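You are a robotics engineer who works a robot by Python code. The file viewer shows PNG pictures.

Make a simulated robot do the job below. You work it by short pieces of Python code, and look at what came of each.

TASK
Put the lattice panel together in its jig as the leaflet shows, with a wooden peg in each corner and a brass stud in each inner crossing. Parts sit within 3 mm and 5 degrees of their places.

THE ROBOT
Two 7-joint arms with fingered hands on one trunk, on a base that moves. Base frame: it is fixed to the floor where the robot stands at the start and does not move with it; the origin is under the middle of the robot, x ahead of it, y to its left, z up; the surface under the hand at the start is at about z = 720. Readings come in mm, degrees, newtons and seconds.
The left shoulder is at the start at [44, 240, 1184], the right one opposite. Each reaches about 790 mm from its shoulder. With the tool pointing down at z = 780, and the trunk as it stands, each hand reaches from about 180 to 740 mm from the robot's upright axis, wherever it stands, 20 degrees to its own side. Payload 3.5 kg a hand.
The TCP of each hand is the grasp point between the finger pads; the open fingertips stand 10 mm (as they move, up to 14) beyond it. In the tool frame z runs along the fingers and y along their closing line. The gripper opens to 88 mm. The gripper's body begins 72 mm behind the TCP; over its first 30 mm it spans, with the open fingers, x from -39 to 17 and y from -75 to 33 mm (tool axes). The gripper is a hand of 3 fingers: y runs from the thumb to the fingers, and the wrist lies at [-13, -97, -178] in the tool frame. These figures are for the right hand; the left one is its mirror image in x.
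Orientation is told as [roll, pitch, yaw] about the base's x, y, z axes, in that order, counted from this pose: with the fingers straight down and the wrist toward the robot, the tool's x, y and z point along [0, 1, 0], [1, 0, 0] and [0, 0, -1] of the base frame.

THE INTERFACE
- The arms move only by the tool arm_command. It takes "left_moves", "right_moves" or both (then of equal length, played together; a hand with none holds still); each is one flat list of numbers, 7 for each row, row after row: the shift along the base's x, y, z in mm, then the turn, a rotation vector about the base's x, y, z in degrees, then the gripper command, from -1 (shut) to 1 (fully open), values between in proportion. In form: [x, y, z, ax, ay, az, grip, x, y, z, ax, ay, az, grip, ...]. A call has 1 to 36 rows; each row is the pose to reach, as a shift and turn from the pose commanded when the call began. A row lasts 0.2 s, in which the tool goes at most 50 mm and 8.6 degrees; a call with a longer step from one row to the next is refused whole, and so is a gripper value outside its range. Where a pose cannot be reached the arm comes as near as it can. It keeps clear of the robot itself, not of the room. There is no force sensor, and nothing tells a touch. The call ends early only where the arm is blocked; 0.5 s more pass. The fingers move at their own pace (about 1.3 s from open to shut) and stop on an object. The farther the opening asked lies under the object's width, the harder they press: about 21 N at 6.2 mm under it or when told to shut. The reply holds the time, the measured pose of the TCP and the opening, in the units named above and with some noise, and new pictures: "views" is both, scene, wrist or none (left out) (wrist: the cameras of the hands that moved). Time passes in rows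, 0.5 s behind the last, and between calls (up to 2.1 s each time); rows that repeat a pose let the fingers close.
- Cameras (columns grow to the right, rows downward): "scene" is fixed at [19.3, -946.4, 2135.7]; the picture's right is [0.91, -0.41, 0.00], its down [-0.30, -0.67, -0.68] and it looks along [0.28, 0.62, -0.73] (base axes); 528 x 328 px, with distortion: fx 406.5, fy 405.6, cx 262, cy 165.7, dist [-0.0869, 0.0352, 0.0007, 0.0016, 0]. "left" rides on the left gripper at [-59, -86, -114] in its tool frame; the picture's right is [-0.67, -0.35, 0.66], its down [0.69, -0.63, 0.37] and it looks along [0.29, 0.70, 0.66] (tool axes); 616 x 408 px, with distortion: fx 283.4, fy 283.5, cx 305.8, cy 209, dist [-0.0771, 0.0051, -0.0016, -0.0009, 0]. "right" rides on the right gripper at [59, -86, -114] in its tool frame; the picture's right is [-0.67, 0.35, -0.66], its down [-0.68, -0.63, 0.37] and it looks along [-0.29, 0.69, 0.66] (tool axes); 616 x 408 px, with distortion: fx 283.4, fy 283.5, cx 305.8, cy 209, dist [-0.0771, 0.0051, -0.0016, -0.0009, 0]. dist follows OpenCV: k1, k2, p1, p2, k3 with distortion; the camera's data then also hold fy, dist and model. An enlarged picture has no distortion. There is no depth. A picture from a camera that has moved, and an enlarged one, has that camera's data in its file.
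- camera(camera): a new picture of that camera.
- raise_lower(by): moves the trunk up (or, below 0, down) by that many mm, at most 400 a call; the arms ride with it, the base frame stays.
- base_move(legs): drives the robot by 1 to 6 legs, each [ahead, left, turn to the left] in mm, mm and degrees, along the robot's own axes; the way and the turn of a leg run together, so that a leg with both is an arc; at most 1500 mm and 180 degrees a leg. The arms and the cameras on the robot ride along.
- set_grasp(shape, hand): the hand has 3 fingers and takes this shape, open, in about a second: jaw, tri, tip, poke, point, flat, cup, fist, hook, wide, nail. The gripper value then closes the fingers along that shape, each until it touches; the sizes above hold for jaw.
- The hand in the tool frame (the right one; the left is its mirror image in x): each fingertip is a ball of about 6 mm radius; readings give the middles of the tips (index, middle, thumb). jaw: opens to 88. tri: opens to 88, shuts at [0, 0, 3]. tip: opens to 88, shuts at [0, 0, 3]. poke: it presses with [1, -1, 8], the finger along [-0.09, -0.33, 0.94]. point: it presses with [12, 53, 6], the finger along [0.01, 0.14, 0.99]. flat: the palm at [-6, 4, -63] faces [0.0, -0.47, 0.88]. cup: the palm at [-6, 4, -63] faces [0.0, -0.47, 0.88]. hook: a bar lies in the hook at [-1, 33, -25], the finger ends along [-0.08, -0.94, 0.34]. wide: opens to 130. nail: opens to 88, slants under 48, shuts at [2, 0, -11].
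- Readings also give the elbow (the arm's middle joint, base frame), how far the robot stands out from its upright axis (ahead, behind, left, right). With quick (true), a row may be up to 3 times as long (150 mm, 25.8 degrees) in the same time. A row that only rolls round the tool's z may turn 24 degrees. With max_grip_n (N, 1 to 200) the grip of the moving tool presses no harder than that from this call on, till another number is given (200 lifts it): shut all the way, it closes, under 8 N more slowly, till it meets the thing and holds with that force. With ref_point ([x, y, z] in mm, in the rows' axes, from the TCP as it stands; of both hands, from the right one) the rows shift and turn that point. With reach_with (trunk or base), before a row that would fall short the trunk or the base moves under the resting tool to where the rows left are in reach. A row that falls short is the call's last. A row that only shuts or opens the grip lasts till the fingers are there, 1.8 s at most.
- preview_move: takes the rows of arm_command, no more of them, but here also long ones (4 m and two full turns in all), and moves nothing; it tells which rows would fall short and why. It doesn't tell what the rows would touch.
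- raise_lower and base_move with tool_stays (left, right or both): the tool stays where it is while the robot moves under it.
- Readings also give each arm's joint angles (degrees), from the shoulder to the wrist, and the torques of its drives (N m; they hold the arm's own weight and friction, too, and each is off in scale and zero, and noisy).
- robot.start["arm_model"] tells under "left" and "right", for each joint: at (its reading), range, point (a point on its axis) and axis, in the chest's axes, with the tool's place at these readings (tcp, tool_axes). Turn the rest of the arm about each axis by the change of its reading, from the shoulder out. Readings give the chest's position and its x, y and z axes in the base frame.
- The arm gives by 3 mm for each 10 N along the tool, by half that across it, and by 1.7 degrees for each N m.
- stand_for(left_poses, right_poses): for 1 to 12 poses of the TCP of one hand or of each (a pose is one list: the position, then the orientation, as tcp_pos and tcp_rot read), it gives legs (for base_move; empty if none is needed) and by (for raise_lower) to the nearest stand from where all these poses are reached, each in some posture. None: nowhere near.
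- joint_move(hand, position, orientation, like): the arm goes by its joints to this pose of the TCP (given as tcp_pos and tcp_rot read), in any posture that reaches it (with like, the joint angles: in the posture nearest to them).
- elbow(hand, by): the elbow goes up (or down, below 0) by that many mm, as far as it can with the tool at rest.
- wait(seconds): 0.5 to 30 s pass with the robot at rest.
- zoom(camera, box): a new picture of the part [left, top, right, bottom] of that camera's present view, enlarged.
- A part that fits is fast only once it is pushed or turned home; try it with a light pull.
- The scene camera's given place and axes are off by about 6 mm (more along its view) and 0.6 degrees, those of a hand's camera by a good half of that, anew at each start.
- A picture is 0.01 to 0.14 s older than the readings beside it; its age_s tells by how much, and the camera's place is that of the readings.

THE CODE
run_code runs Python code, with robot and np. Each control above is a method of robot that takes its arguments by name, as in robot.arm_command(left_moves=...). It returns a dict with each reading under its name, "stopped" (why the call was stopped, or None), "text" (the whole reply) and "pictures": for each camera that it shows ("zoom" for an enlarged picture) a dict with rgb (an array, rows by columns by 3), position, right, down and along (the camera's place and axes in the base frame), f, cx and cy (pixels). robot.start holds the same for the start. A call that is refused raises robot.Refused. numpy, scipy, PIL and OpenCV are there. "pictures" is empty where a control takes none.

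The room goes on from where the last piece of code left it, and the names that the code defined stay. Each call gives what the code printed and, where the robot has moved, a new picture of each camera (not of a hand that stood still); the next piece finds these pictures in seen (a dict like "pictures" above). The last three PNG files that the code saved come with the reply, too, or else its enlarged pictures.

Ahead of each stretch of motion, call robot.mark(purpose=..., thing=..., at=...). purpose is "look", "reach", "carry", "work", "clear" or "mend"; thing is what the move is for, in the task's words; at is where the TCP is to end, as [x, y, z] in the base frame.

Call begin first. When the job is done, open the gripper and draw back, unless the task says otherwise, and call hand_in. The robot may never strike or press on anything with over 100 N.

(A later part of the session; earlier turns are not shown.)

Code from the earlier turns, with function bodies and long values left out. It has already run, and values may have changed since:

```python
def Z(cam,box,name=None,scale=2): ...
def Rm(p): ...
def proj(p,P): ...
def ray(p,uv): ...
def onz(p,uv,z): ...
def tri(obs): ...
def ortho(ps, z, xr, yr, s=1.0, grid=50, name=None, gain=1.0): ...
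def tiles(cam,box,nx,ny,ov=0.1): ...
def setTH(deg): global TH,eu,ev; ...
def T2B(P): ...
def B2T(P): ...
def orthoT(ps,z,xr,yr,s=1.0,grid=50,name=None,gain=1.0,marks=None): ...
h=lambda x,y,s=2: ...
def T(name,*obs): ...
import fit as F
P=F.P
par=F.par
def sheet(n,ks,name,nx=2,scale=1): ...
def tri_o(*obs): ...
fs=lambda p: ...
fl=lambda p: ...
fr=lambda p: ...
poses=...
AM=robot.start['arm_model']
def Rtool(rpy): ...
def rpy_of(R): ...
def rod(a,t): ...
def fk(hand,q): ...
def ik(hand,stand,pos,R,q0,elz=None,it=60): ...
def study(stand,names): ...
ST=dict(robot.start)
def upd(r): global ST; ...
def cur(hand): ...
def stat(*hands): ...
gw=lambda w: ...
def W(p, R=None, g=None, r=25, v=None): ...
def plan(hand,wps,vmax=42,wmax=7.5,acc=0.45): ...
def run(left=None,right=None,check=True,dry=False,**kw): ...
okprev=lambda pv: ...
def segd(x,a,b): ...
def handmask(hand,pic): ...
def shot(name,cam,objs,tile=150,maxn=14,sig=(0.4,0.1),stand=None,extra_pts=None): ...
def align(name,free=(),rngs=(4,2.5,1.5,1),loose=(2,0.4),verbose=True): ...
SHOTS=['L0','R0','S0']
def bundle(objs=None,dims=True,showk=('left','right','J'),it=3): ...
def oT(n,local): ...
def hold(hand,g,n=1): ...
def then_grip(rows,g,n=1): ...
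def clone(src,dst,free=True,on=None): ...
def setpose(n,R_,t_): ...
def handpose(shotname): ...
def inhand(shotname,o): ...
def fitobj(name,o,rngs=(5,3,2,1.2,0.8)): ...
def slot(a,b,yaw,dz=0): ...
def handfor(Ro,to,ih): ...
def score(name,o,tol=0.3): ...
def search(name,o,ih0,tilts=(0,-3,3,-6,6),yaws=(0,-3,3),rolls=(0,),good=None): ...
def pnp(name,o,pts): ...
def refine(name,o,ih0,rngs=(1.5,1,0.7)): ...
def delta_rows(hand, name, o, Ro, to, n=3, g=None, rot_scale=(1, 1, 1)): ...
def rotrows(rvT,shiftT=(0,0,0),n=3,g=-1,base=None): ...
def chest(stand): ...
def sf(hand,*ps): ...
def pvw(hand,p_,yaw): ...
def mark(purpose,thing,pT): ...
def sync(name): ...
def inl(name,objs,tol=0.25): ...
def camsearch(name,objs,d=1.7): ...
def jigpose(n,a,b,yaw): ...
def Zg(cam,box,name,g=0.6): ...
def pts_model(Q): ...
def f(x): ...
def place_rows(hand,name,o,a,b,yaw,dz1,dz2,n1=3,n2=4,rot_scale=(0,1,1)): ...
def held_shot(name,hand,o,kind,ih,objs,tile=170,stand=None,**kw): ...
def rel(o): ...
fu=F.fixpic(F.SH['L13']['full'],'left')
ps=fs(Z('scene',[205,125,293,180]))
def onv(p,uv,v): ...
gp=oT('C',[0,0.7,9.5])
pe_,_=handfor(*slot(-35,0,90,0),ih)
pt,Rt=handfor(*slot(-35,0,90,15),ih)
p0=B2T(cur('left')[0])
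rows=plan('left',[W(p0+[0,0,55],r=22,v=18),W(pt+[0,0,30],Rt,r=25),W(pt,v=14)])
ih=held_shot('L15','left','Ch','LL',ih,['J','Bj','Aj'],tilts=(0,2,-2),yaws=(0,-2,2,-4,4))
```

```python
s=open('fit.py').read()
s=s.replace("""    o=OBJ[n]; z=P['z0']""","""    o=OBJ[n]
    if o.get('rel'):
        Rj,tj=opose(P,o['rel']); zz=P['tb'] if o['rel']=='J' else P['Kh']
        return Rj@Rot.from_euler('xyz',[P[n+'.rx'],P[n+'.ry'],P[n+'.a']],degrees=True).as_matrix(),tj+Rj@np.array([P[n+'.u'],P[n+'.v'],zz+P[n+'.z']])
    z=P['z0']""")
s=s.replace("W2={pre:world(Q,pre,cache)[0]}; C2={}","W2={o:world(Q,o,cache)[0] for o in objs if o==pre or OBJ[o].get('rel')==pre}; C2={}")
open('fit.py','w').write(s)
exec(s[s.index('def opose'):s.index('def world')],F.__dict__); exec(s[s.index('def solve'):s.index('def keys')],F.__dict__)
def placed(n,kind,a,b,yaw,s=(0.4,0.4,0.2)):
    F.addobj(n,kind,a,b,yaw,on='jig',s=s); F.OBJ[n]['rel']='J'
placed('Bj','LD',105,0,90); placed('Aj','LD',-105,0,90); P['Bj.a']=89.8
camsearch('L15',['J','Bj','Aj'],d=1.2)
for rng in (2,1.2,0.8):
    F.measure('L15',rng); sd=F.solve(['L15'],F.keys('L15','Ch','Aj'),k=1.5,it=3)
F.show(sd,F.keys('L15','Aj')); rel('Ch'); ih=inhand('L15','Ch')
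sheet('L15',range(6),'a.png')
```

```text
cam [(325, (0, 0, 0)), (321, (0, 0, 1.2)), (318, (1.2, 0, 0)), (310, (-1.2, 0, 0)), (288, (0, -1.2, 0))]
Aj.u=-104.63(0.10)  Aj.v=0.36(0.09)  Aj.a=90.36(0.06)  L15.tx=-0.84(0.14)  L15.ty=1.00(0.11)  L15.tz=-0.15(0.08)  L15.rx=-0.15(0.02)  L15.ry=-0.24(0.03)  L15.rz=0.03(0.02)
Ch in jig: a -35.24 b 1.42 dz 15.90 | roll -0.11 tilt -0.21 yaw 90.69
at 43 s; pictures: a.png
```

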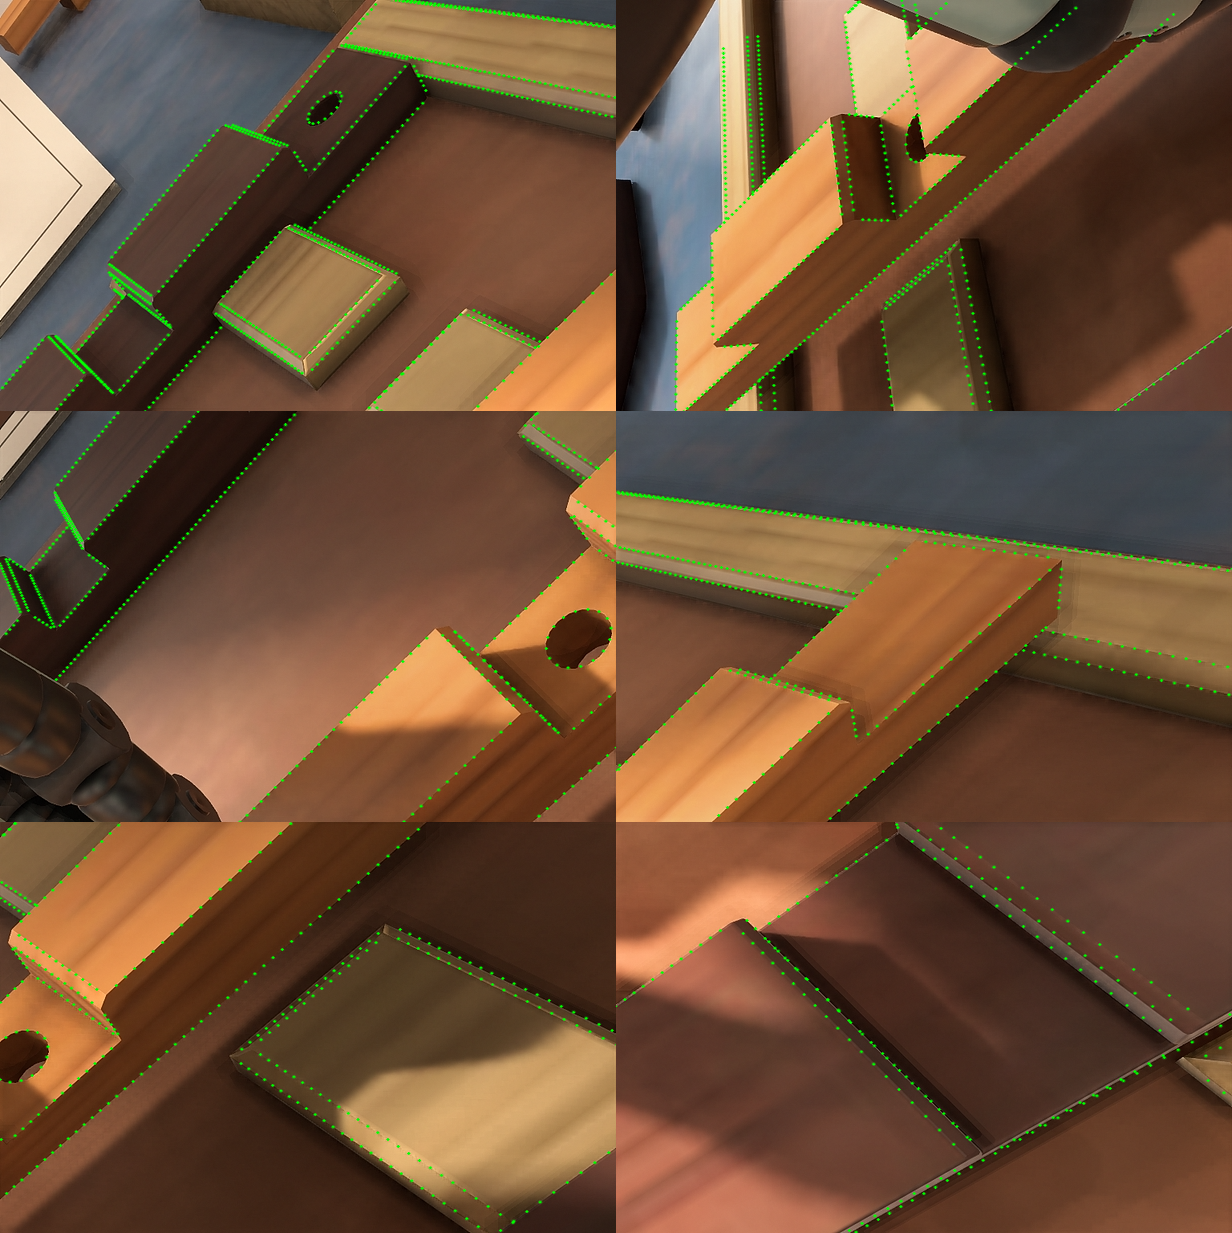

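```python
rows=place_rows('left','L15','Ch',-35,0,90,9.5,-1.2); print(rows[-1])
r=run(left=rows); stat('left')
ih=held_shot('L16','left','Ch2','LL',ih,['J','Bj','Aj'],tilts=(0,2,-2),yaws=(0,-2,2))
```

```text
[  0.7  -1.2 -17.1  -0.2  -0.1  -0.7  -1. ]
left T [396.   49.7 742.1] rot [-0.2, -0.5, 20.8] w 13.2 tips [[-4.9, 12.3, 2.5], [9.3, 13.0, 2.3], [-0.1, -13.7, 2.9]] q [-5.2, 14.9, -27.1, 122.4, 8.6, -96.2, 78.9] elbow [118.5 286.2 873.6] tq [2.33, -0.53, 0.42, 5.01, -0.07, -0.11, -0.06]
t 44.6 chest [6.3, 0.4, 1170.0] base [-2.2, -1.1, 0.2]
cam [(349, (0, 0, 0)), (311, (-1.7, 0, 0)), (296, (1.7, 0, 0)), (261, (0, 0, 1.7)), (226, (1.7, -1.7, 0))]
[(258.0, (0, 2, -2)), (256.0, (0, 2, 0)), (248.0, (0, 0, 0)), (159.0, (0, -2, 2)), (126.0, (0, -2, 0)), (117.0, (0, 0, -2))]
L16 J:310/0.10 Bj:233/0.13 Aj:124/0.12 Ch2:209/0.04
Ch2.u=395.23(0.10)  Ch2.v=51.67(0.06)  Ch2.a=90.19(0.04)  Ch2.z=-0.35(0.09)  Ch2.rx=-0.03(0.25)  Ch2.ry=-0.16(0.05)  L16.tx=1.06(0.09)  L16.ty=-0.08(0.07)  L16.tz=-0.12(0.05)  L16.rx=-0.03(0.02)  L16.ry=-0.09(0.02)  L16.rz=0.03(0.02)
in hand [ 2.6 -0.5  9. ] [ 0.1  0.1 -0. ]
Ch2 in jig: a -34.79 b -0.04 dz -0.35 | roll -0.03 tilt -0.16 yaw 90.10
at 45 s; pictures: scene, left, a.png
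```

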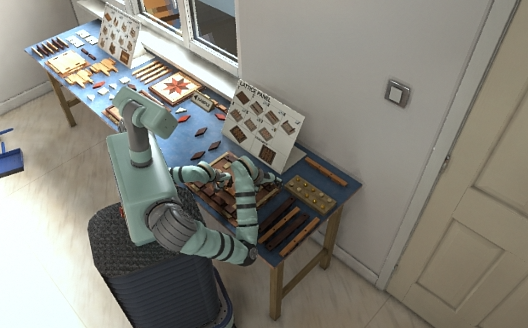

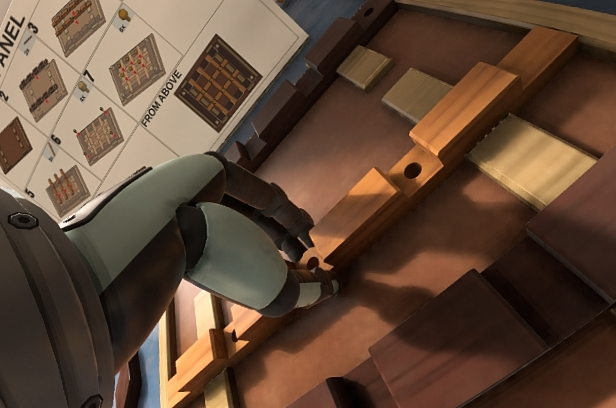

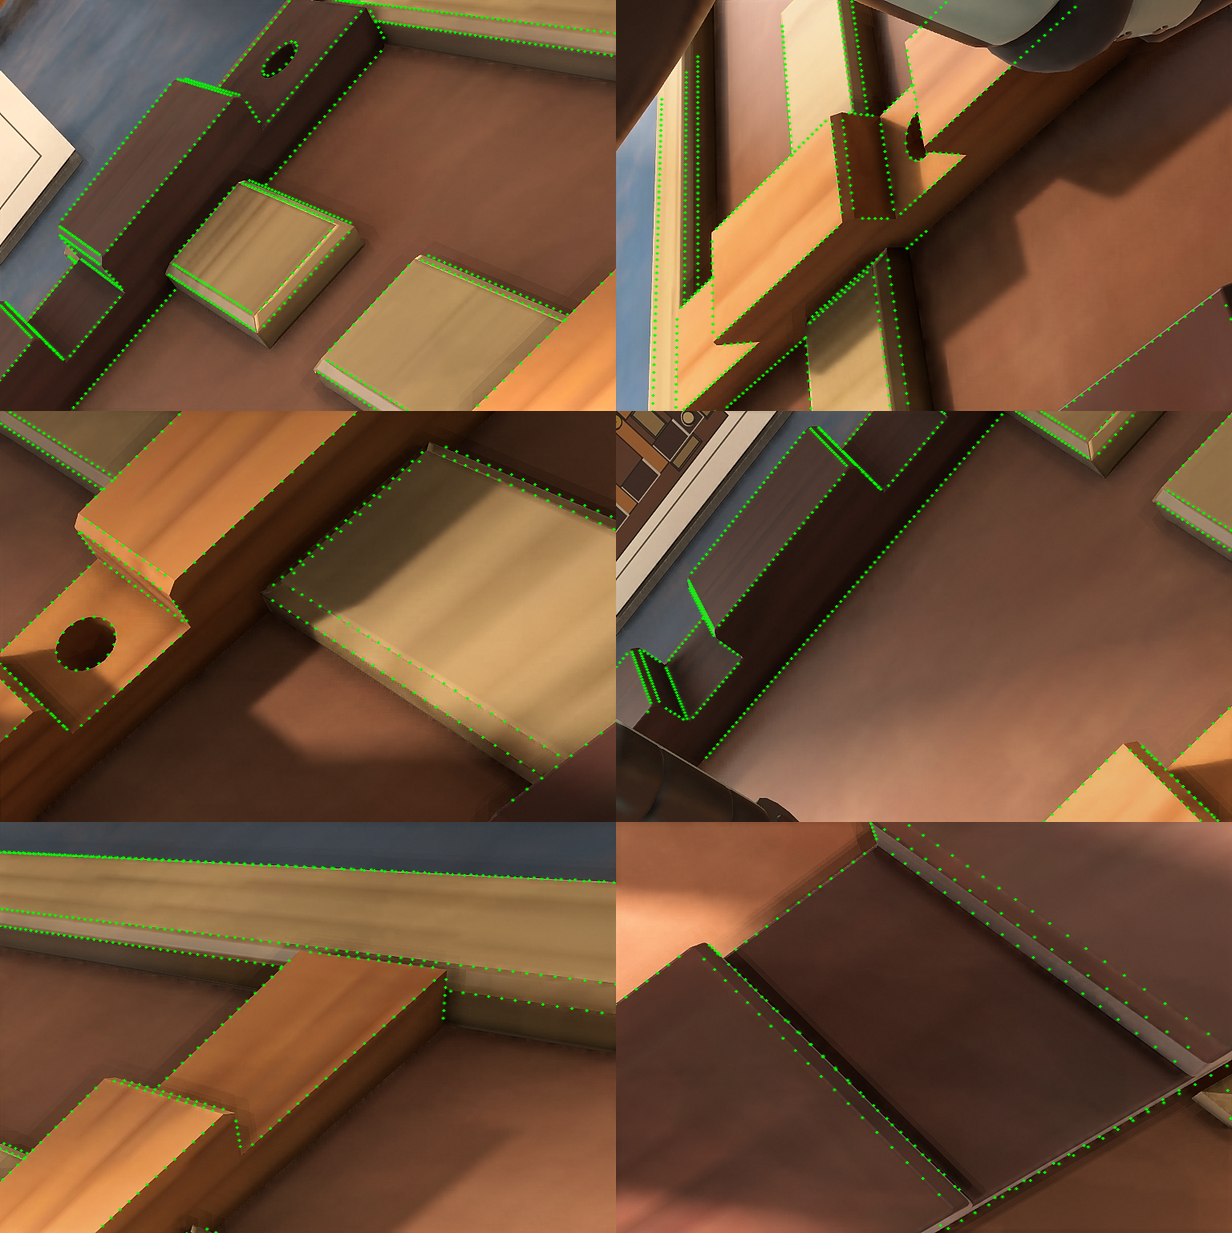

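```python
placed('Cj','LL',-34.8,0,90.1)
fu=F.fixpic(F.SH['L11']['full'],'left'); print('table edge',B2T(onz(fu,(352,403),720.5)),B2T(onz(fu,(610,222),720.5)))
Ju,Jv=430,51.7
poses.update({'D':('left',[769,512,730],21),'Dhov':('left',[769,512,800],21),'Dslot':('left',[465,32,742],21),'Dslot hov':('left',[465,32,790],21),'Rpark':('right',[405,-195,823],0)})
for st in [(15,100,-21,-125),(15,130,-21,-110),(15,160,-15,-110)]: study(st,['D','Dhov','Dslot','Dslot hov','Rpark'])
poses.update({'E':('right',[451,-207,733],114),'F':('right',[420,-302,733],110),'Hh':('right',[436,-354,733],112),'I':('right',[792,-204,733],21),'Ihov':('right',[792,-204,800],21),'sr left':('right',[Ju,Jv+140,750],111),'sr right':('right',[Ju,Jv-140,750],111),'sr right hov':('right',[Ju,Jv-140,800],111),
 'peg':('right',[657,-333,755],45),'peg2':('right',[612,-150,800],45),'pegFL':('right',[Ju+105,Jv+140,765],45),'pegNL':('right',[Ju-105,Jv+140,765],60),'pegNR':('right',[Ju-105,Jv-140,765],75),'studNR':('right',[Ju-35,Jv-70,790],45)})
RN=['E','F','Hh','I','Ihov','sr left','sr right','sr right hov','peg','peg2','pegFL','pegNL','pegNR','studNR']
for st in [(25,-20,15,-110),(25,-40,8,-125)]: study(st,RN)
```

```text
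table edge [263.2  84.7 720.5] [262.9 -62.9 720.5]
stand (15, 100, -21, -125)
  D          err   0.0 [ 37.  51.  25.  51.  60. -72.   6.] elbow [396. 447. 895.] wrist(chest) [437. 631. -43.]
  Dhov       err   0.0 [ 37.  56.  24.  59.  66. -83.  15.] elbow [398. 464. 918.] wrist(chest) [419. 631.  24.]
  Dslot      err   0.1 [  21.   -5.  -25.  123.   15. -130.   84.] elbow [220. 230. 757.] wrist(chest) [325.  74. -60.]
  Dslot hov  err   0.4 [  97.   47.  -94.  129.   86. -117.  169.] elbow [ 505.  280. 1062.] wrist(chest) [314.  74. -13.]
  Rpark      err   0.3 [  32.   -6.   -7.  131.   44. -146.   65.] elbow [ 136. -150.  773.] wrist(chest) [ 327. -149.   24.]
stand (15, 130, -21, -110)
  D          err   0.0 [ 36.  48.  21.  54.  57. -70.  10.] elbow [390. 468. 901.] wrist(chest) [455. 603. -62.]
  Dhov       err   0.0 [ 36.  53.  21.  62.  63. -82.  19.] elbow [393. 486. 922.] wrist(chest) [439. 603.   6.]
  Dslot      err   0.1 [  24.   -3.  -29.  115.   16. -128.   90.] elbow [236. 256. 777.] wrist(chest) [344.  46. -77.]
  Dslot hov  err   0.4 [  92.   41.  -91.  122.   85. -119.  166.] elbow [ 497.  288. 1051.] wrist(chest) [333.  46. -30.]
  Rpark      err   0.1 [  41.   41.  -28.  129.   69. -126.   98.] elbow [ 113. -336.  871.] wrist(chest) [ 347. -178.    7.]
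stand (15, 160, -15, -110)
  D          err   0.0 [ 45.  44.   9.  53.  53. -69.  16.] elbow [386. 495. 904.] wrist(chest) [522. 521. -46.]
  Dhov       err   0.0 [ 46.  48.   9.  61.  60. -81.  24.] elbow [390. 512. 924.] wrist(chest) [505. 521.  22.]
  Dslot      err   0.1 [  35.   -4.  -37.  104.   22. -129.  100.] elbow [263. 281. 795.] wrist(chest) [354. -21. -74.]
  Dslot hov  err   0.3 [  92.   28.  -86.  110.   84. -119.  159.] elbow [ 470.  306. 1031.] wrist(chest) [343. -21. -27.]
  Rpark      err   0.1 [  34.   57.  -22.  133.   70. -114.   97.] elbow [ 101. -349.  912.] wrist(chest) [ 335. -246.    4.]
stand (25, -20, 15, -110)
  E          err   0.0 [  4.  59.  -3. 119. 111. -84. -31.] elbow [ 241. -478.  908.] wrist(chest) [ 341. -389.  -87.]
  F          err   0.0 [-15.  58.  16. 117. 119. -88. -43.] elbow [ 162. -500.  927.] wrist(chest) [ 282. -472. -101.]
  Hh         err   0.1 [-15.  59.  20. 107. 127. -95. -51.] elbow [ 169. -503.  934.] wrist(chest) [ 287. -527. -100.]
  I          err   0.0 [ 53.  35.  -9.  60.  44. -74.  42.] elbow [ 419. -296.  898.] wrist(chest) [ 575. -364.  -30.]
  Ihov       err   0.0 [ 55.  37.  -4.  67.  49. -87.  46.] elbow [ 428. -299.  912.] wrist(chest) [ 559. -364.   35.]
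  sr left    err   0.0 [ 61.  19. -54.  96.  73. -78.  21.] elbow [ 415. -187.  882.] wrist(chest) [413.   2. -52.]
  sr right   err   0.0 [ 20.  52. -21. 128.  93. -83.  -3.] elbow [ 299. -429.  877.] wrist(chest) [ 342. -269.  -69.]
  sr right hov err   0.1 [ 26.  58. -19. 133. 100. -86.   5.] elbow [ 324. -437.  906.] wrist(chest) [ 331. -269.  -20.]
  peg        err   0.0 [ 20.  48.  13.  92.  77. -82.  12.] elbow [ 296. -427.  873.] wrist(chest) [ 414. -495.  -46.]
  peg2       err   0.0 [ 31.  50. -12. 115.  68. -94.  55.] elbow [ 344. -402.  886.] wrist(chest) [ 407. -306.   -2.]
  pegFL      err   0.0 [  65.   11.  -52.   86.   48. -103.   92.] elbow [ 412. -140.  893.] wrist(chest) [429.  44. -32.]
  pegNL      err   0.1 [  40.   -4.  -60.  112.   37. -127.   92.] elbow [ 285. -129.  803.] wrist(chest) [242.  75. -78.]
  pegNR      err  96.7 [  -5.   38.  -25.  144.   51. -100.   42.] elbow [ 155. -416.  828.] wrist(chest) [ 226. -227. -140.]
  studNR     err   0.2 [   9.   -1.  -29.  144.   31. -132.   60.] elbow [ 163. -209.  765.] wrist(chest) [ 239. -123.  -53.]
stand (25, -40, 8, -125)
  E          err   0.0 [ 22.  58. -16. 119. 109. -86. -23.] elbow [ 257. -495.  885.] wrist(chest) [ 379. -323.  -55.]
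  F          err   0.0 [  0.  63.   3. 120. 118. -86. -35.] elbow [ 177. -533.  912.] wrist(chest) [ 330. -413.  -68.]
  Hh         err   0.1 [ -0.  64.   7. 110. 126. -93. -44.] elbow [ 177. -538.  921.] wrist(chest) [ 342. -467.  -65.]
  I          err   0.0 [ 64.  28. -17.  52.  43. -72.  44.] elbow [ 421. -303.  904.] wrist(chest) [ 608. -269.    5.]
  Ihov       err   0.0 [ 67.  30. -13.  59.  47. -86.  47.] elbow [ 429. -307.  919.] wrist(chest) [ 591. -269.   70.]
  sr left    err   0.0 [ 72.  11. -61.  86.  77. -73.  19.] elbow [ 412. -190.  900.] wrist(chest) [404.  74. -31.]
  sr right   err   0.0 [ 36.  47. -33. 125.  93. -86.   3.] elbow [ 316. -434.  860.] wrist(chest) [ 366. -203.  -41.]
  sr right hov err   0.0 [ 43.  52. -32. 129. 100. -88.  10.] elbow [ 343. -441.  893.] wrist(chest) [ 353. -203.    7.]
  peg        err   0.0 [ 32.  46.   2.  91.  75. -85.  18.] elbow [ 303. -447.  861.] wrist(chest) [ 463. -418.  -10.]
  peg2       err   0.0 [ 46.  45. -24. 111.  69. -97.  59.] elbow [ 358. -410.  880.] wrist(chest) [ 433. -231.   28.]
  pegFL      err   0.0 [ 81.   4. -63.  74.  55. -94.  94.] elbow [ 414. -144.  932.] wrist(chest) [414. 118. -13.]
  pegNL      err   0.1 [  66.   -4.  -71.  103.   55. -122.  109.] elbow [ 357. -136.  861.] wrist(chest) [226. 126. -62.]
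  pegNR      err  69.3 [  15.   35.  -37.  144.   57. -112.   55.] elbow [ 204. -412.  792.] wrist(chest) [ 244. -167.  -98.]
  studNR     err   0.2 [  18.   -7.  -35.  137.   32. -137.   63.] elbow [ 172. -204.  756.] wrist(chest) [246. -70. -31.]
at 45 s; pictures: none, as the robot has not moved
```

```python
poses['Rpark']=('right',[405,-195,930],0)
for st in [(30,150,-40,-15),(30,180,-36,-15)]: study(st,['D','Dhov','Dslot','Dslot hov','Rpark'])
def marg(hand,st,p_,yaw,q0=None):
    q,err,el,wr,wc=ik(hand,st,T2B(p_),Rtool([0,0,yaw]),q0 if q0 is not None else [20,45,-15,110,85,-88,0],it=40)
    lim=np.array(AM[hand]['range']); m=np.minimum(q-lim[:,0],lim[:,1]-q); m[3]=min(144-q[3],q[3]-25)
    return (-99 if err>2 else int(m.min())),q,el
for st in [(30,v0,hd,dz) for v0 in (-60,20,100) for hd,dz in ((22,-60),(30,-40),(38,-15))]:
    out=[]
    for k in ['E','F','Hh','I','sr left','sr right','sr right hov']: out.append('%s:%d'%(k,marg('right',st,*poses[k][1:])[0]))
    for k in ['peg','peg2','pegFL','pegNL','pegNR','studNR']:
        ms=[marg('right',st,poses[k][1],y)[0] for y in (21,51,81,111)]; out.append('%s:%s'%(k,ms))
    print(st,' '.join(out))
```

```text
stand (30, 150, -40, -15)
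  D          err   0.0 [ 11.  46.  41.  44.  56. -54.  -5.] elbow [404. 444. 972.] wrist(chest) [ 272.  699. -232.]
  Dhov       err   0.0 [  7.  47.  44.  60.  57. -69.   8.] elbow [392. 462. 975.] wrist(chest) [ 264.  699. -162.]
  Dslot      err   0.0 [   6.    6.  -23.  109.    7. -109.   96.] elbow [251. 302. 866.] wrist(chest) [ 346.  136. -211.]
  Dslot hov  err   0.1 [   7.    2.  -19.  117.    9. -118.   93.] elbow [242. 282. 866.] wrist(chest) [ 340.  136. -163.]
  Rpark      err   0.0 [  59.   29.  -47.  105.   66. -104.   82.] elbow [  65. -296. 1023.] wrist(chest) [417. -68. -13.]
stand (30, 180, -36, -15)
  D          err   0.0 [ 15.  43.  31.  49.  51. -55.   5.] elbow [395. 475. 965.] wrist(chest) [ 337.  655. -224.]
  Dhov       err   0.0 [ 12.  46.  34.  63.  54. -70.  16.] elbow [387. 494. 971.] wrist(chest) [ 329.  655. -155.]
  Dslot      err   0.1 [  15.    4.  -28.  101.    8. -110.  100.] elbow [264. 308. 872.] wrist(chest) [ 372.   88. -208.]
  Dslot hov  err   0.1 [  15.   -0.  -24.  108.   10. -119.   97.] elbow [255. 291. 873.] wrist(chest) [ 366.   88. -160.]
  Rpark      err   0.0 [  53.   35.  -41.  107.   66. -104.   78.] elbow [  60. -280. 1016.] wrist(chest) [ 429. -121.  -11.]
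(30, -60, 22, -60) E:28 F:28 Hh:37 I:29 sr left:37 sr right:21 sr right hov:14 peg:[46, 55, 49, 30] peg2:[30, 32, 41, 54] pegFL:[18, 29, 36, 36] pegNL:[0, 14, 28, 34] pegNR:[2, -99, -99, 2] studNR:[13, 7, 8, 14]
(30, -60, 30, -40) E:29 F:30 Hh:36 I:33 sr left:41 sr right:20 sr right hov:13 peg:[46, 55, 49, 31] peg2:[28, 31, 40, 52] pegFL:[21, 33, 40, 42] pegNL:[3, 17, 31, 38] pegNR:[2, -99, -99, 3] studNR:[11, 6, 6, 12]
(30, -60, 38, -15) E:31 F:28 Hh:30 I:34 sr left:44 sr right:22 sr right hov:14 peg:[48, 52, 46, 27] peg2:[27, 31, 40, 52] pegFL:[23, 35, 43, 46] pegNL:[7, 20, 33, 38] pegNR:[5, 1, 2, 5] studNR:[11, 7, 7, 13]
(30, 20, 22, -60) E:33 F:38 Hh:37 I:29 sr left:42 sr right:20 sr right hov:13 peg:[53, 54, 36, 11] peg2:[28, 33, 43, 47] pegFL:[22, 36, 44, 46] pegNL:[6, 20, 24, 26] pegNR:[-99, -99, -99, 1] studNR:[2, -99, 1, 9]
(30, 20, 30, -40) E:34 F:33 Hh:36 I:31 sr left:39 sr right:20 sr right hov:13 peg:[54, 52, 35, 9] peg2:[26, 32, 42, 47] pegFL:[24, 39, 47, 51] pegNL:[9, 23, 22, 24] pegNR:[-99, -99, -99, 3] studNR:[1, -99, 1, 8]
(30, 20, 38, -15) E:33 F:29 Hh:31 I:30 sr left:38 sr right:23 sr right hov:15 peg:[51, 49, 30, 0] peg2:[27, 33, 43, 48] pegFL:[26, 40, 45, 54] pegNL:[12, 26, 22, 24] pegNR:[0, 0, 2, 7] studNR:[2, 0, 3, 10]
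(30, 100, 22, -60) E:42 F:36 Hh:31 I:22 sr left:30 sr right:23 sr right hov:17 peg:[53, 38, 12, -99] peg2:[30, 37, 49, 40] pegFL:[26, 36, 39, 49] pegNL:[13, 13, 10, 14] pegNR:[-99, -99, -99, 5] studNR:[-99, -99, 0, 8]
(30, 100, 30, -40) E:38 F:34 Hh:33 I:23 sr left:28 sr right:24 sr right hov:18 peg:[52, 36, 7, -99] peg2:[29, 37, 49, 40] pegFL:[28, 33, 36, 46] pegNL:[16, 12, 10, 13] pegNR:[-99, -99, 2, 8] studNR:[-99, -99, 1, 9]
(30, 100, 38, -15) E:33 F:30 Hh:35 I:20 sr left:28 sr right:27 sr right hov:20 peg:[47, 30, -8, -99] peg2:[31, 39, 48, 42] pegFL:[30, 32, 36, 45] pegNL:[19, 13, 11, 13] pegNR:[0, 2, 7, 12] studNR:[-99, -99, 4, 11]
at 45 s; pictures: none, as the robot has not moved
```

```python
def leg_to(u,v,hd):
    x,y,a=ST['robot x, y, heading']; d=T2B([u,v,0])[:2]-[x,y]; c,s_=np.cos(np.radians(a)),np.sin(np.radians(a)); d=np.array([c*d[0]+s_*d[1],-s_*d[0]+c*d[1]])
    th=np.radians(hd+21-a); V=np.eye(2) if abs(th)<1e-6 else np.array([[np.sin(th),-(1-np.cos(th))],[1-np.cos(th),np.sin(th)]])/th
    return [float(round(x,1)) for x in np.linalg.solve(V,d)]+[float(round(np.degrees(th),1))]
p0=B2T(cur('left')[0]); mark('clear','first light long slat',p0+[0,0,60])
run(left=hold('left',gw(30)),check=False)
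r=run(left=plan('left',[W(p0+[0,0,45],r=25,v=25),W([440,150,815],30)]))
mark('reach','second light long slat',[769,512,730])
lg=leg_to(28,170,-38); print(lg)
r=upd(robot.base_move(legs=[lg],tool_stays='right')); print(r['text'][-300:]); stat(); print(B2T(ST['robot x, y, heading'][:2]+[0]))
```

```text
[-57.3, 163.9, -17.2]
]
right_elbow: [147.7, -211.0, 983.1]
trunk travel left (down, up): [-248.0, 207.0]
robot x, y, heading: [-32.8, 170.8, -16.9]
stands out: [585.0, 251.0, 378.0, 379.0]
chest position: [-26.3, 169.0, 1172.4]
chest axes: [[0.9489, -0.2934, -0.1162], [0.2954, 0.9554, -0.0003], [0.1111, -0.034, 0.9932]]
left T [495.5 183.9 814.3] rot [-0.2, -0.3, 12.4] w 29.9 tips [[-5.0, 21.4, 2.5], [9.8, 19.4, 3.9], [-0.4, -21.3, 2.8]] q [-5.6, 15.4, -4.7, 133.8, 27.2, -110.1, 73.3] elbow [232.7 416.7 876.8] tq [3.07, 1.99, 1.01, 4.75, -0.23, 0.09, -0.02]
right T [ 404.2 -194.8  931.8] rot [-0.2, 0.2, 0.0] w 87.3 tips [[6.0, 49.1, 2.2], [-9.3, 50.1, 2.6], [-0.5, -49.9, 0.6]] q [49.8, 24.2, -33.7, 105.9, 62.8, -111.7, 73.2] elbow [  62.3 -249.9  983.1] tq [11.67, 1.88, 4.4, 2.3, -0.07, 0.08, 0.05]
t 52.2 chest [-26.3, 169.0, 1172.4] base [-32.8, 170.8, -16.9]
[ 30.6 171.2   0. ]
at 52 s; pictures: scene, left
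```

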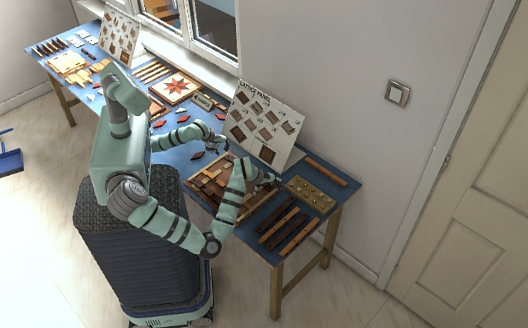

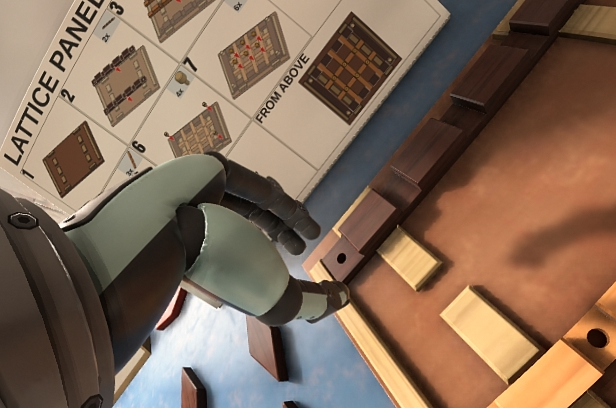

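```python
shot('L17','left',['J','Bj','Cj'],tile=200); align('L17'); camsearch('L17',['J','Bj','Cj'],d=1.2); F.show({},F.keys('L17'))
pw=Zg('scene',[172,78,250,126],'a.png',0.9); 
orthoT(fs(pw),741,(660,920),(340,740),3,grid=20,name='b.png');
```

```text
L17 J:321/0.13 Bj:325/0.14 Cj:68/0.06
cam [(354, (0, 0, 1.2)), (352, (0, 0, 0)), (344, (0, 0, -1.2)), (270, (-1.2, 0, 0)), (250, (0, 1.2, 0))]
L17.tx=-0.70(0.00)  L17.ty=0.85(0.00)  L17.tz=0.36(0.00)  L17.rx=0.04(0.00)  L17.ry=0.05(0.00)  L17.rz=-0.12(0.00)
at 52 s; pictures: a.png, b.png
```

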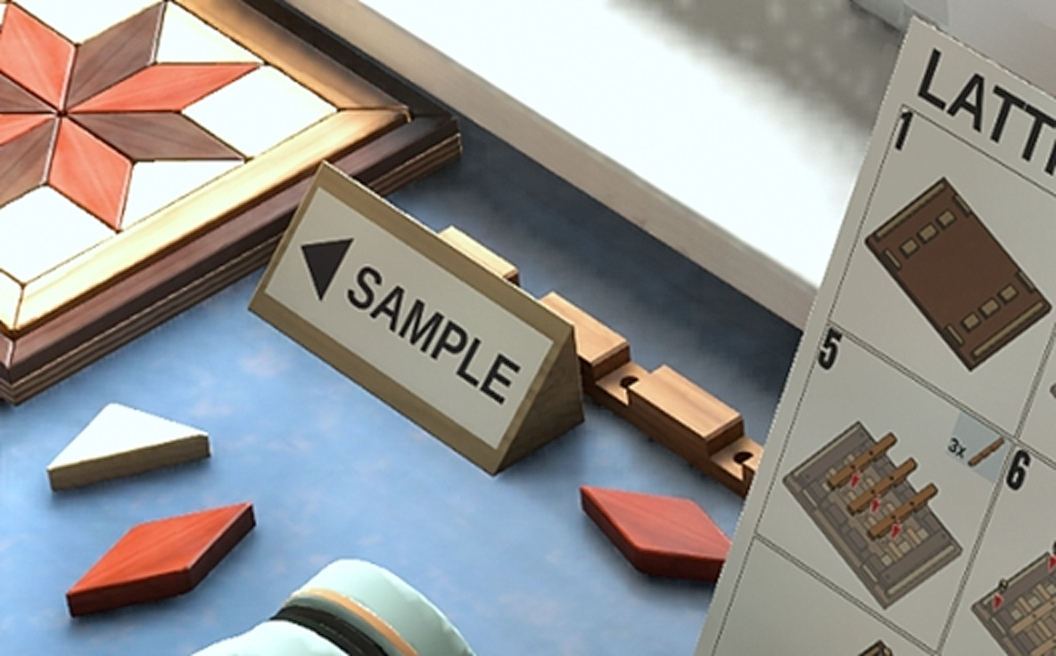

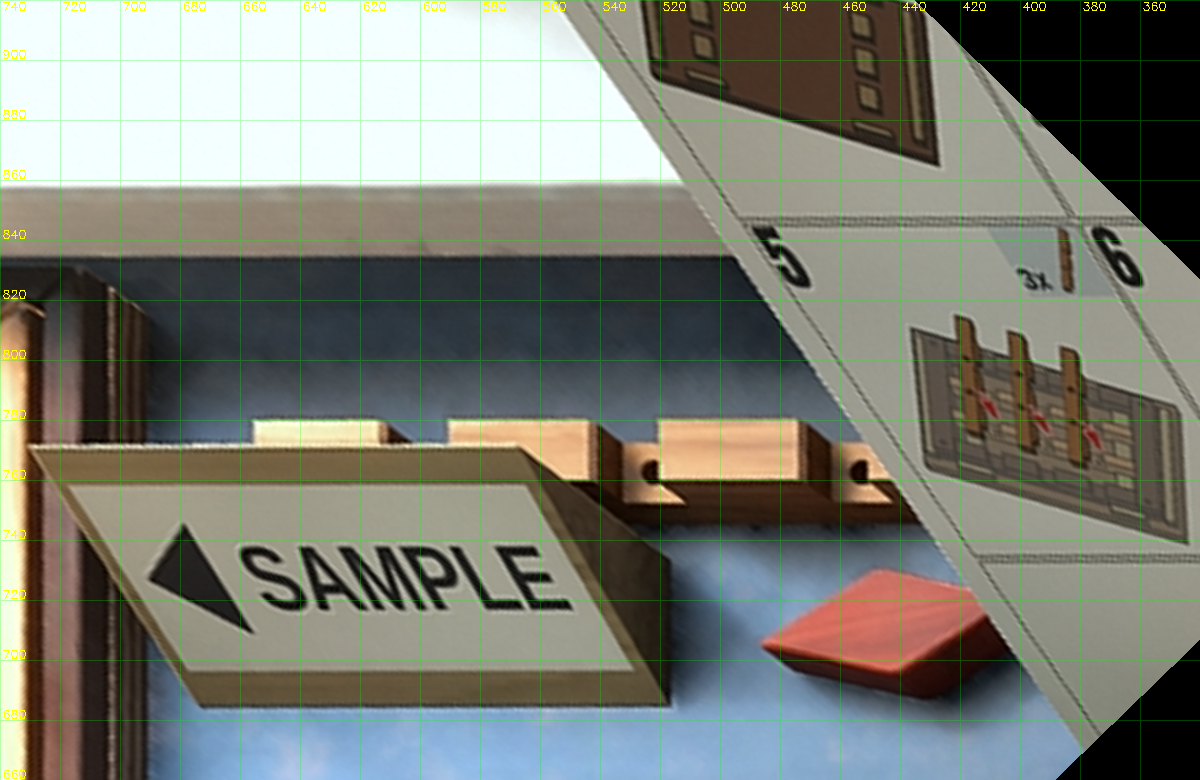

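```python
sync('L17'); gp=oT('D',[-21,0,0]); print(gp)
rows=plan('left',[W([620,440,820],21,gw(30),r=90),W([gp[0]-5,gp[1]-3,805],21,r=15),W([gp[0],gp[1],785],21,v=18)])
r=run(left=rows); stat('left')
shot('L18','left',['D'],tile=170); sd=fitobj('L18','D',rngs=(4,2.5,1.5,1)); SHOTS.append('L18'); align('L18',F.keys('D'),rngs=(1.5,1),loose=None); F.show({},F.keys('D','L18'))
sheet('L18',range(min(4,len(F.SH['L18']['pics']))),'a.png')
orthoT(F.fixpic(F.SH['L18']['full'],'left'),721,(660,880),(340,640),3,grid=20,name='b.png');
```

```text
[770.6 511.4 721. ]
left T [771.7 509.7 784.6] rot [0.1, -0.1, 20.8] w 29.9 tips [[-4.8, 21.0, 3.6], [8.7, 21.6, 3.8], [-0.4, -21.3, 2.8]] q [4.9, 51.6, 27.3, 60.9, 61.1, -60.8, 17.0] elbow [385.3 505.9 987.6] tq [4.4, 12.89, 3.21, 3.76, -0.04, 0.31, -0.05]
t 55.4 chest [-24.5, 170.3, 1171.6] base [-32.8, 170.7, -16.9]
L18 D:269/0.08
D.u=771.73(0.04)  D.v=532.42(0.05)  D.a=90.24(0.03)
L18 D:270/0.04
D.u=772.53(0.00)  D.v=532.74(0.00)  D.a=90.15(0.00)  L18.tx=-0.33(0.00)  L18.ty=-0.19(0.00)  L18.tz=-0.34(0.00)  L18.rx=0.04(0.00)  L18.ry=-0.15(0.00)  L18.rz=0.04(0.00)
at 55 s; pictures: scene, left, a.png, b.png
```

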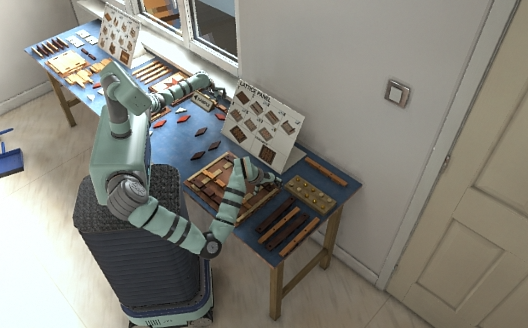

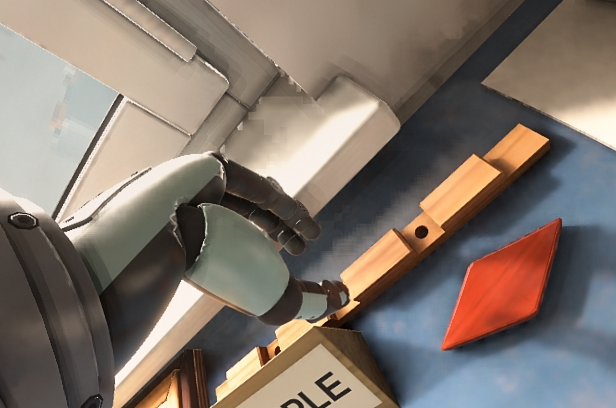

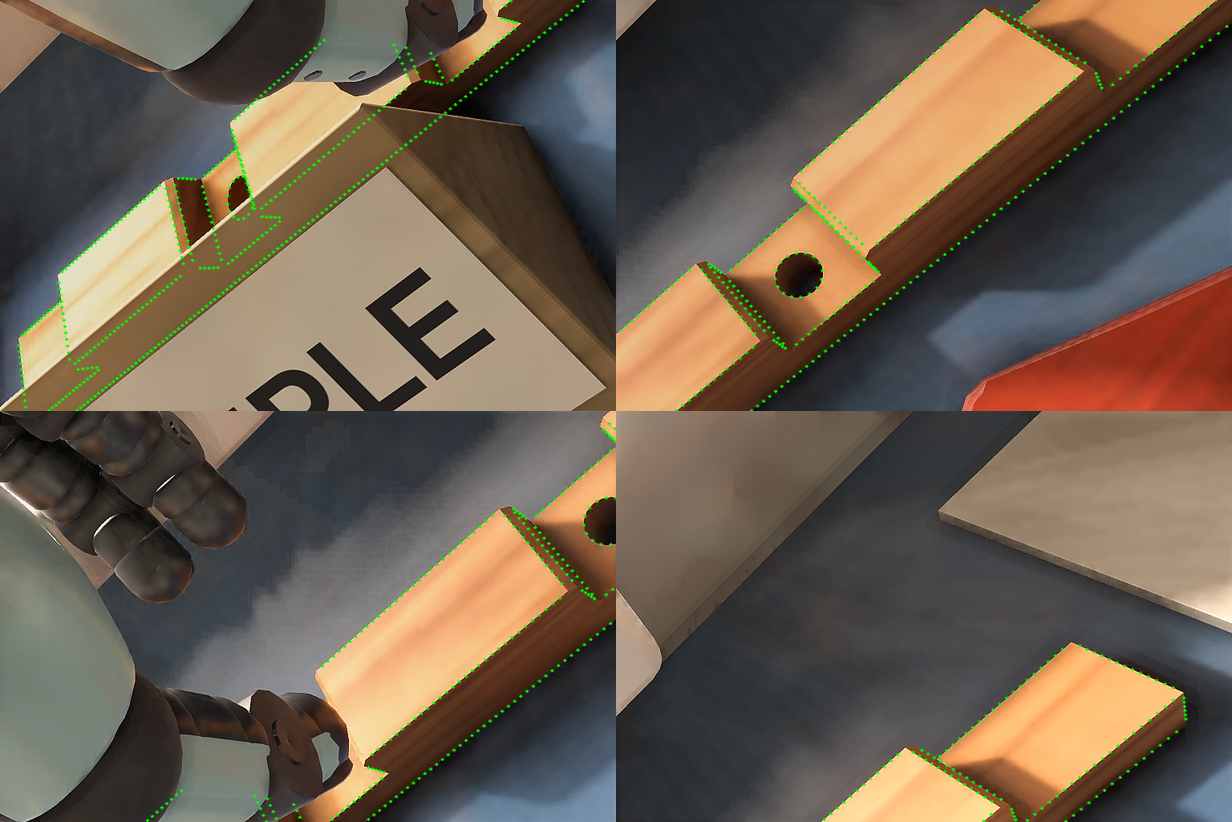

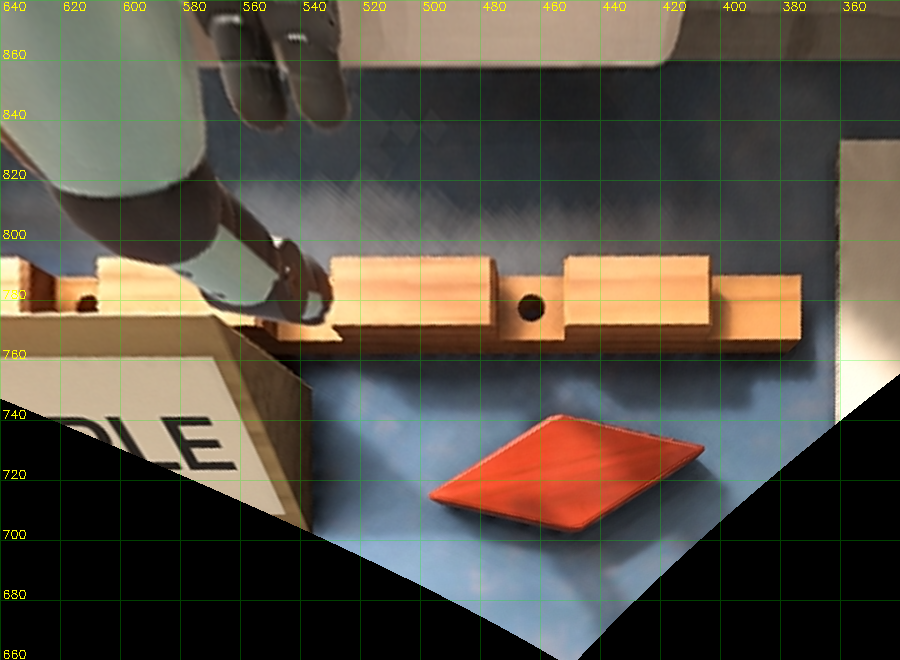

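```python
sync('L18'); gp=oT('D',[-21.5,0,11]); print(gp,B2T(cur('left')[0]))
rows=plan('left',[W(gp+[0,0,35],21+P['D.a']-90,gw(29),r=8),W(gp,v=11)])
r=run(left=then_grip(rows,-1)); stat('left')
clone('D','Dg'); shot('L19','left',['Dg'],tile=200); ih=search('L19','Dg',inhand('L19','Dg'),tilts=(0,),yaws=(0,-1.5,1.5))
Z('left',[200,200,420,400],'a.png');
```

```text
[772.6 511.2 732. ] [771.9 509.9 785.4]
left T [770.9 513.  731.6] rot [-0.2, 0.4, 21.3] w 16.2 tips [[-4.8, 11.7, 2.8], [8.5, 13.2, 3.1], [-0.3, -15.7, 2.2]] q [9.7, 49.1, 24.7, 48.5, 59.9, -51.3, 7.3] elbow [397.5 485.1 980.3] tq [4.72, 12.99, 2.79, 3.98, 0.06, 0.38, -0.03]
t 57.9 chest [-24.3, 170.3, 1171.5] base [-32.8, 170.7, -16.9]
[(167.0, (0, 0, 0)), (123.0, (0, 0, 1.5)), (69.0, (0, 0, -1.5))]
L19 Dg:177/0.02
Dg.u=769.85(0.72)  Dg.v=532.58(0.72)  Dg.a=90.11(0.16)  Dg.z=0.12(0.68)  Dg.rx=0.73(0.33)  Dg.ry=-0.12(0.16)  L19.tx=-0.00(0.60)  L19.ty=-0.00(0.60)  L19.tz=0.00(0.60)  L19.rx=0.00(0.15)  L19.ry=-0.00(0.15)  L19.rz=0.00(0.15)
in hand [19.6 -0.9 10.4] [0.7 0.1 0. ]
at 58 s; pictures: scene, left, a.png
```

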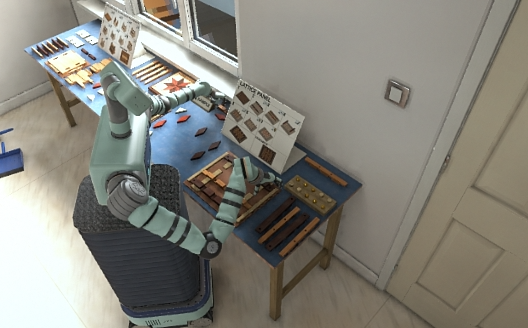

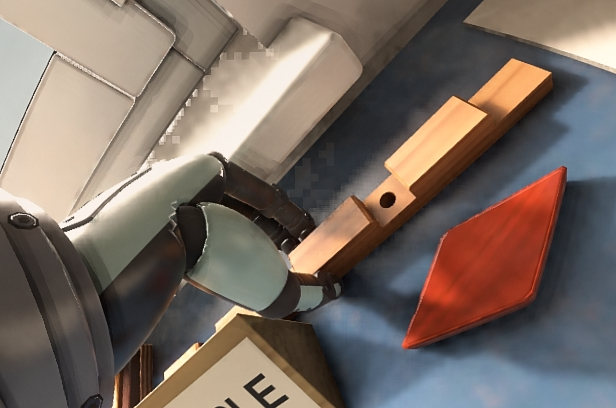

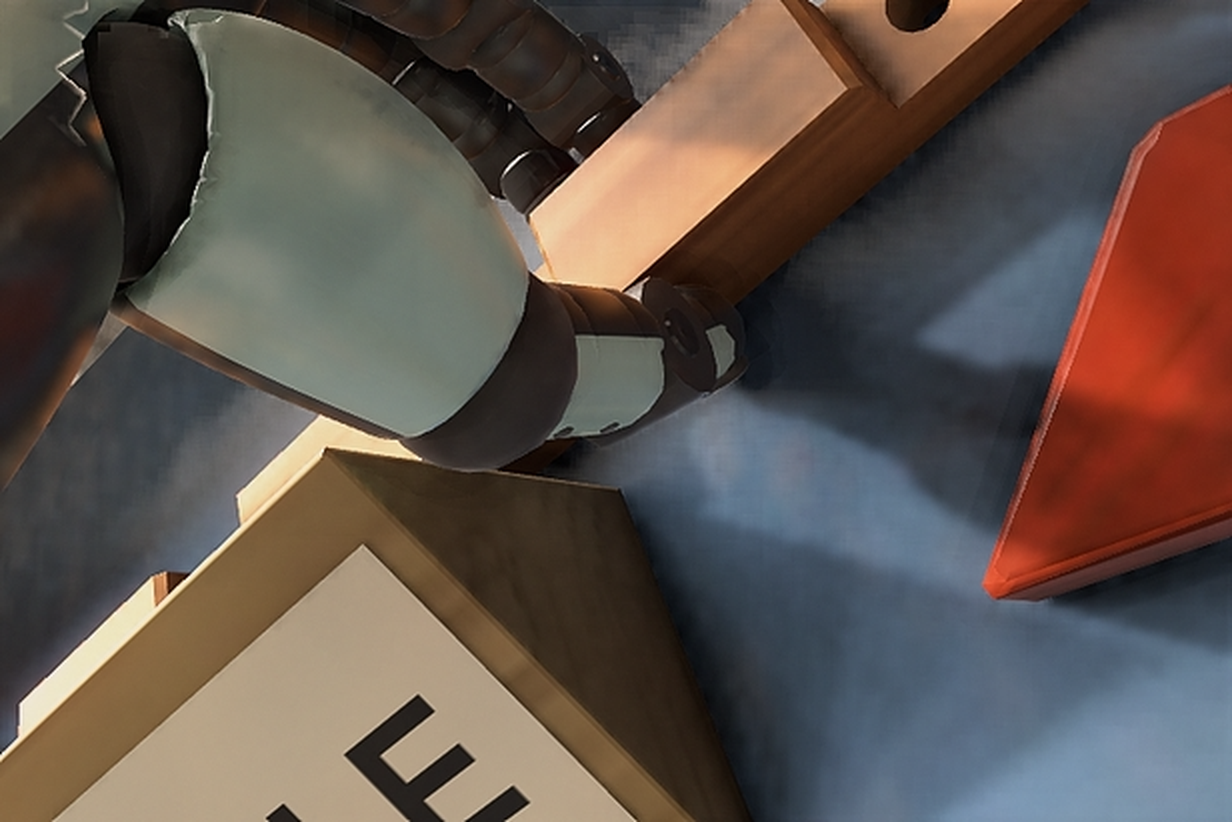

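```python
pe_,_=handfor(*slot(35,0,90,0),ih); mark('carry','second light long slat',pe_)
pt,Rt=handfor(*slot(35,0,90,22),ih); p0=B2T(cur('left')[0])
rows=plan('left',[W(p0+[6,0,30],r=12,v=16),W(p0+[6,2,88],r=22,v=25),W([600,p0[1]+3,820],r=55),W(pt+[0,10,35],Rt,r=25),W(pt,v=15)])
print(len(rows)); r=run(left=rows); stat('left')
ih=held_shot('L20','left','Dh','LL',ih,['J','Bj','Cj'],tilts=(0,-2,-4,-6,2),yaws=(0,-2,2,-4,4))
```

```text
24
left T [466.5  30.5 767.6] rot [-0.2, -0.1, 21.5] w 13.5 tips [[-4.8, 11.7, 2.8], [8.7, 12.2, 4.2], [0.3, -14.2, 1.2]] q [15.8, 11.5, -30.6, 108.5, 20.3, -121.6, 110.9] elbow [300.8 316.4 874.1] tq [6.75, -1.41, 0.78, 4.86, -0.42, -0.06, 0.02]
t 63.2 chest [-24.2, 168.3, 1170.5] base [-32.8, 170.7, -16.9]
cam [(303, (0, 0, 0)), (239, (0, 0, 1.7)), (218, (0, 0, -1.7)), (214, (0, 1.7, 0)), (206, (-1.7, 0, 0))]
[(250.0, (0, -6, 0)), (178.0, (0, -4, -2)), (166.0, (0, -2, -4)), (149.0, (0, -2, -2)), (128.0, (0, -6, -2)), (116.0, (0, 0, -4))]
L20 J:249/0.14 Bj:209/0.13 Cj:122/0.06 Dh:263/0.03
Dh.u=465.57(0.08)  Dh.v=50.24(0.06)  Dh.a=90.80(0.04)  Dh.z=19.88(0.09)  Dh.rx=1.08(0.22)  Dh.ry=5.63(0.05)  L20.tx=-0.65(0.13)  L20.ty=-0.37(0.12)  L20.tz=1.32(0.04)  L20.rx=0.01(0.04)  L20.ry=-0.07(0.04)  L20.rz=-0.07(0.02)
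in hand [19.1 -2.3 14.4] [ 0.9 -5.7 -0.4]
Dh in jig: a 35.55 b -1.57 dz 19.88 | roll 1.08 tilt 5.63 yaw 90.71
at 63 s; pictures: scene, left, a.png
```

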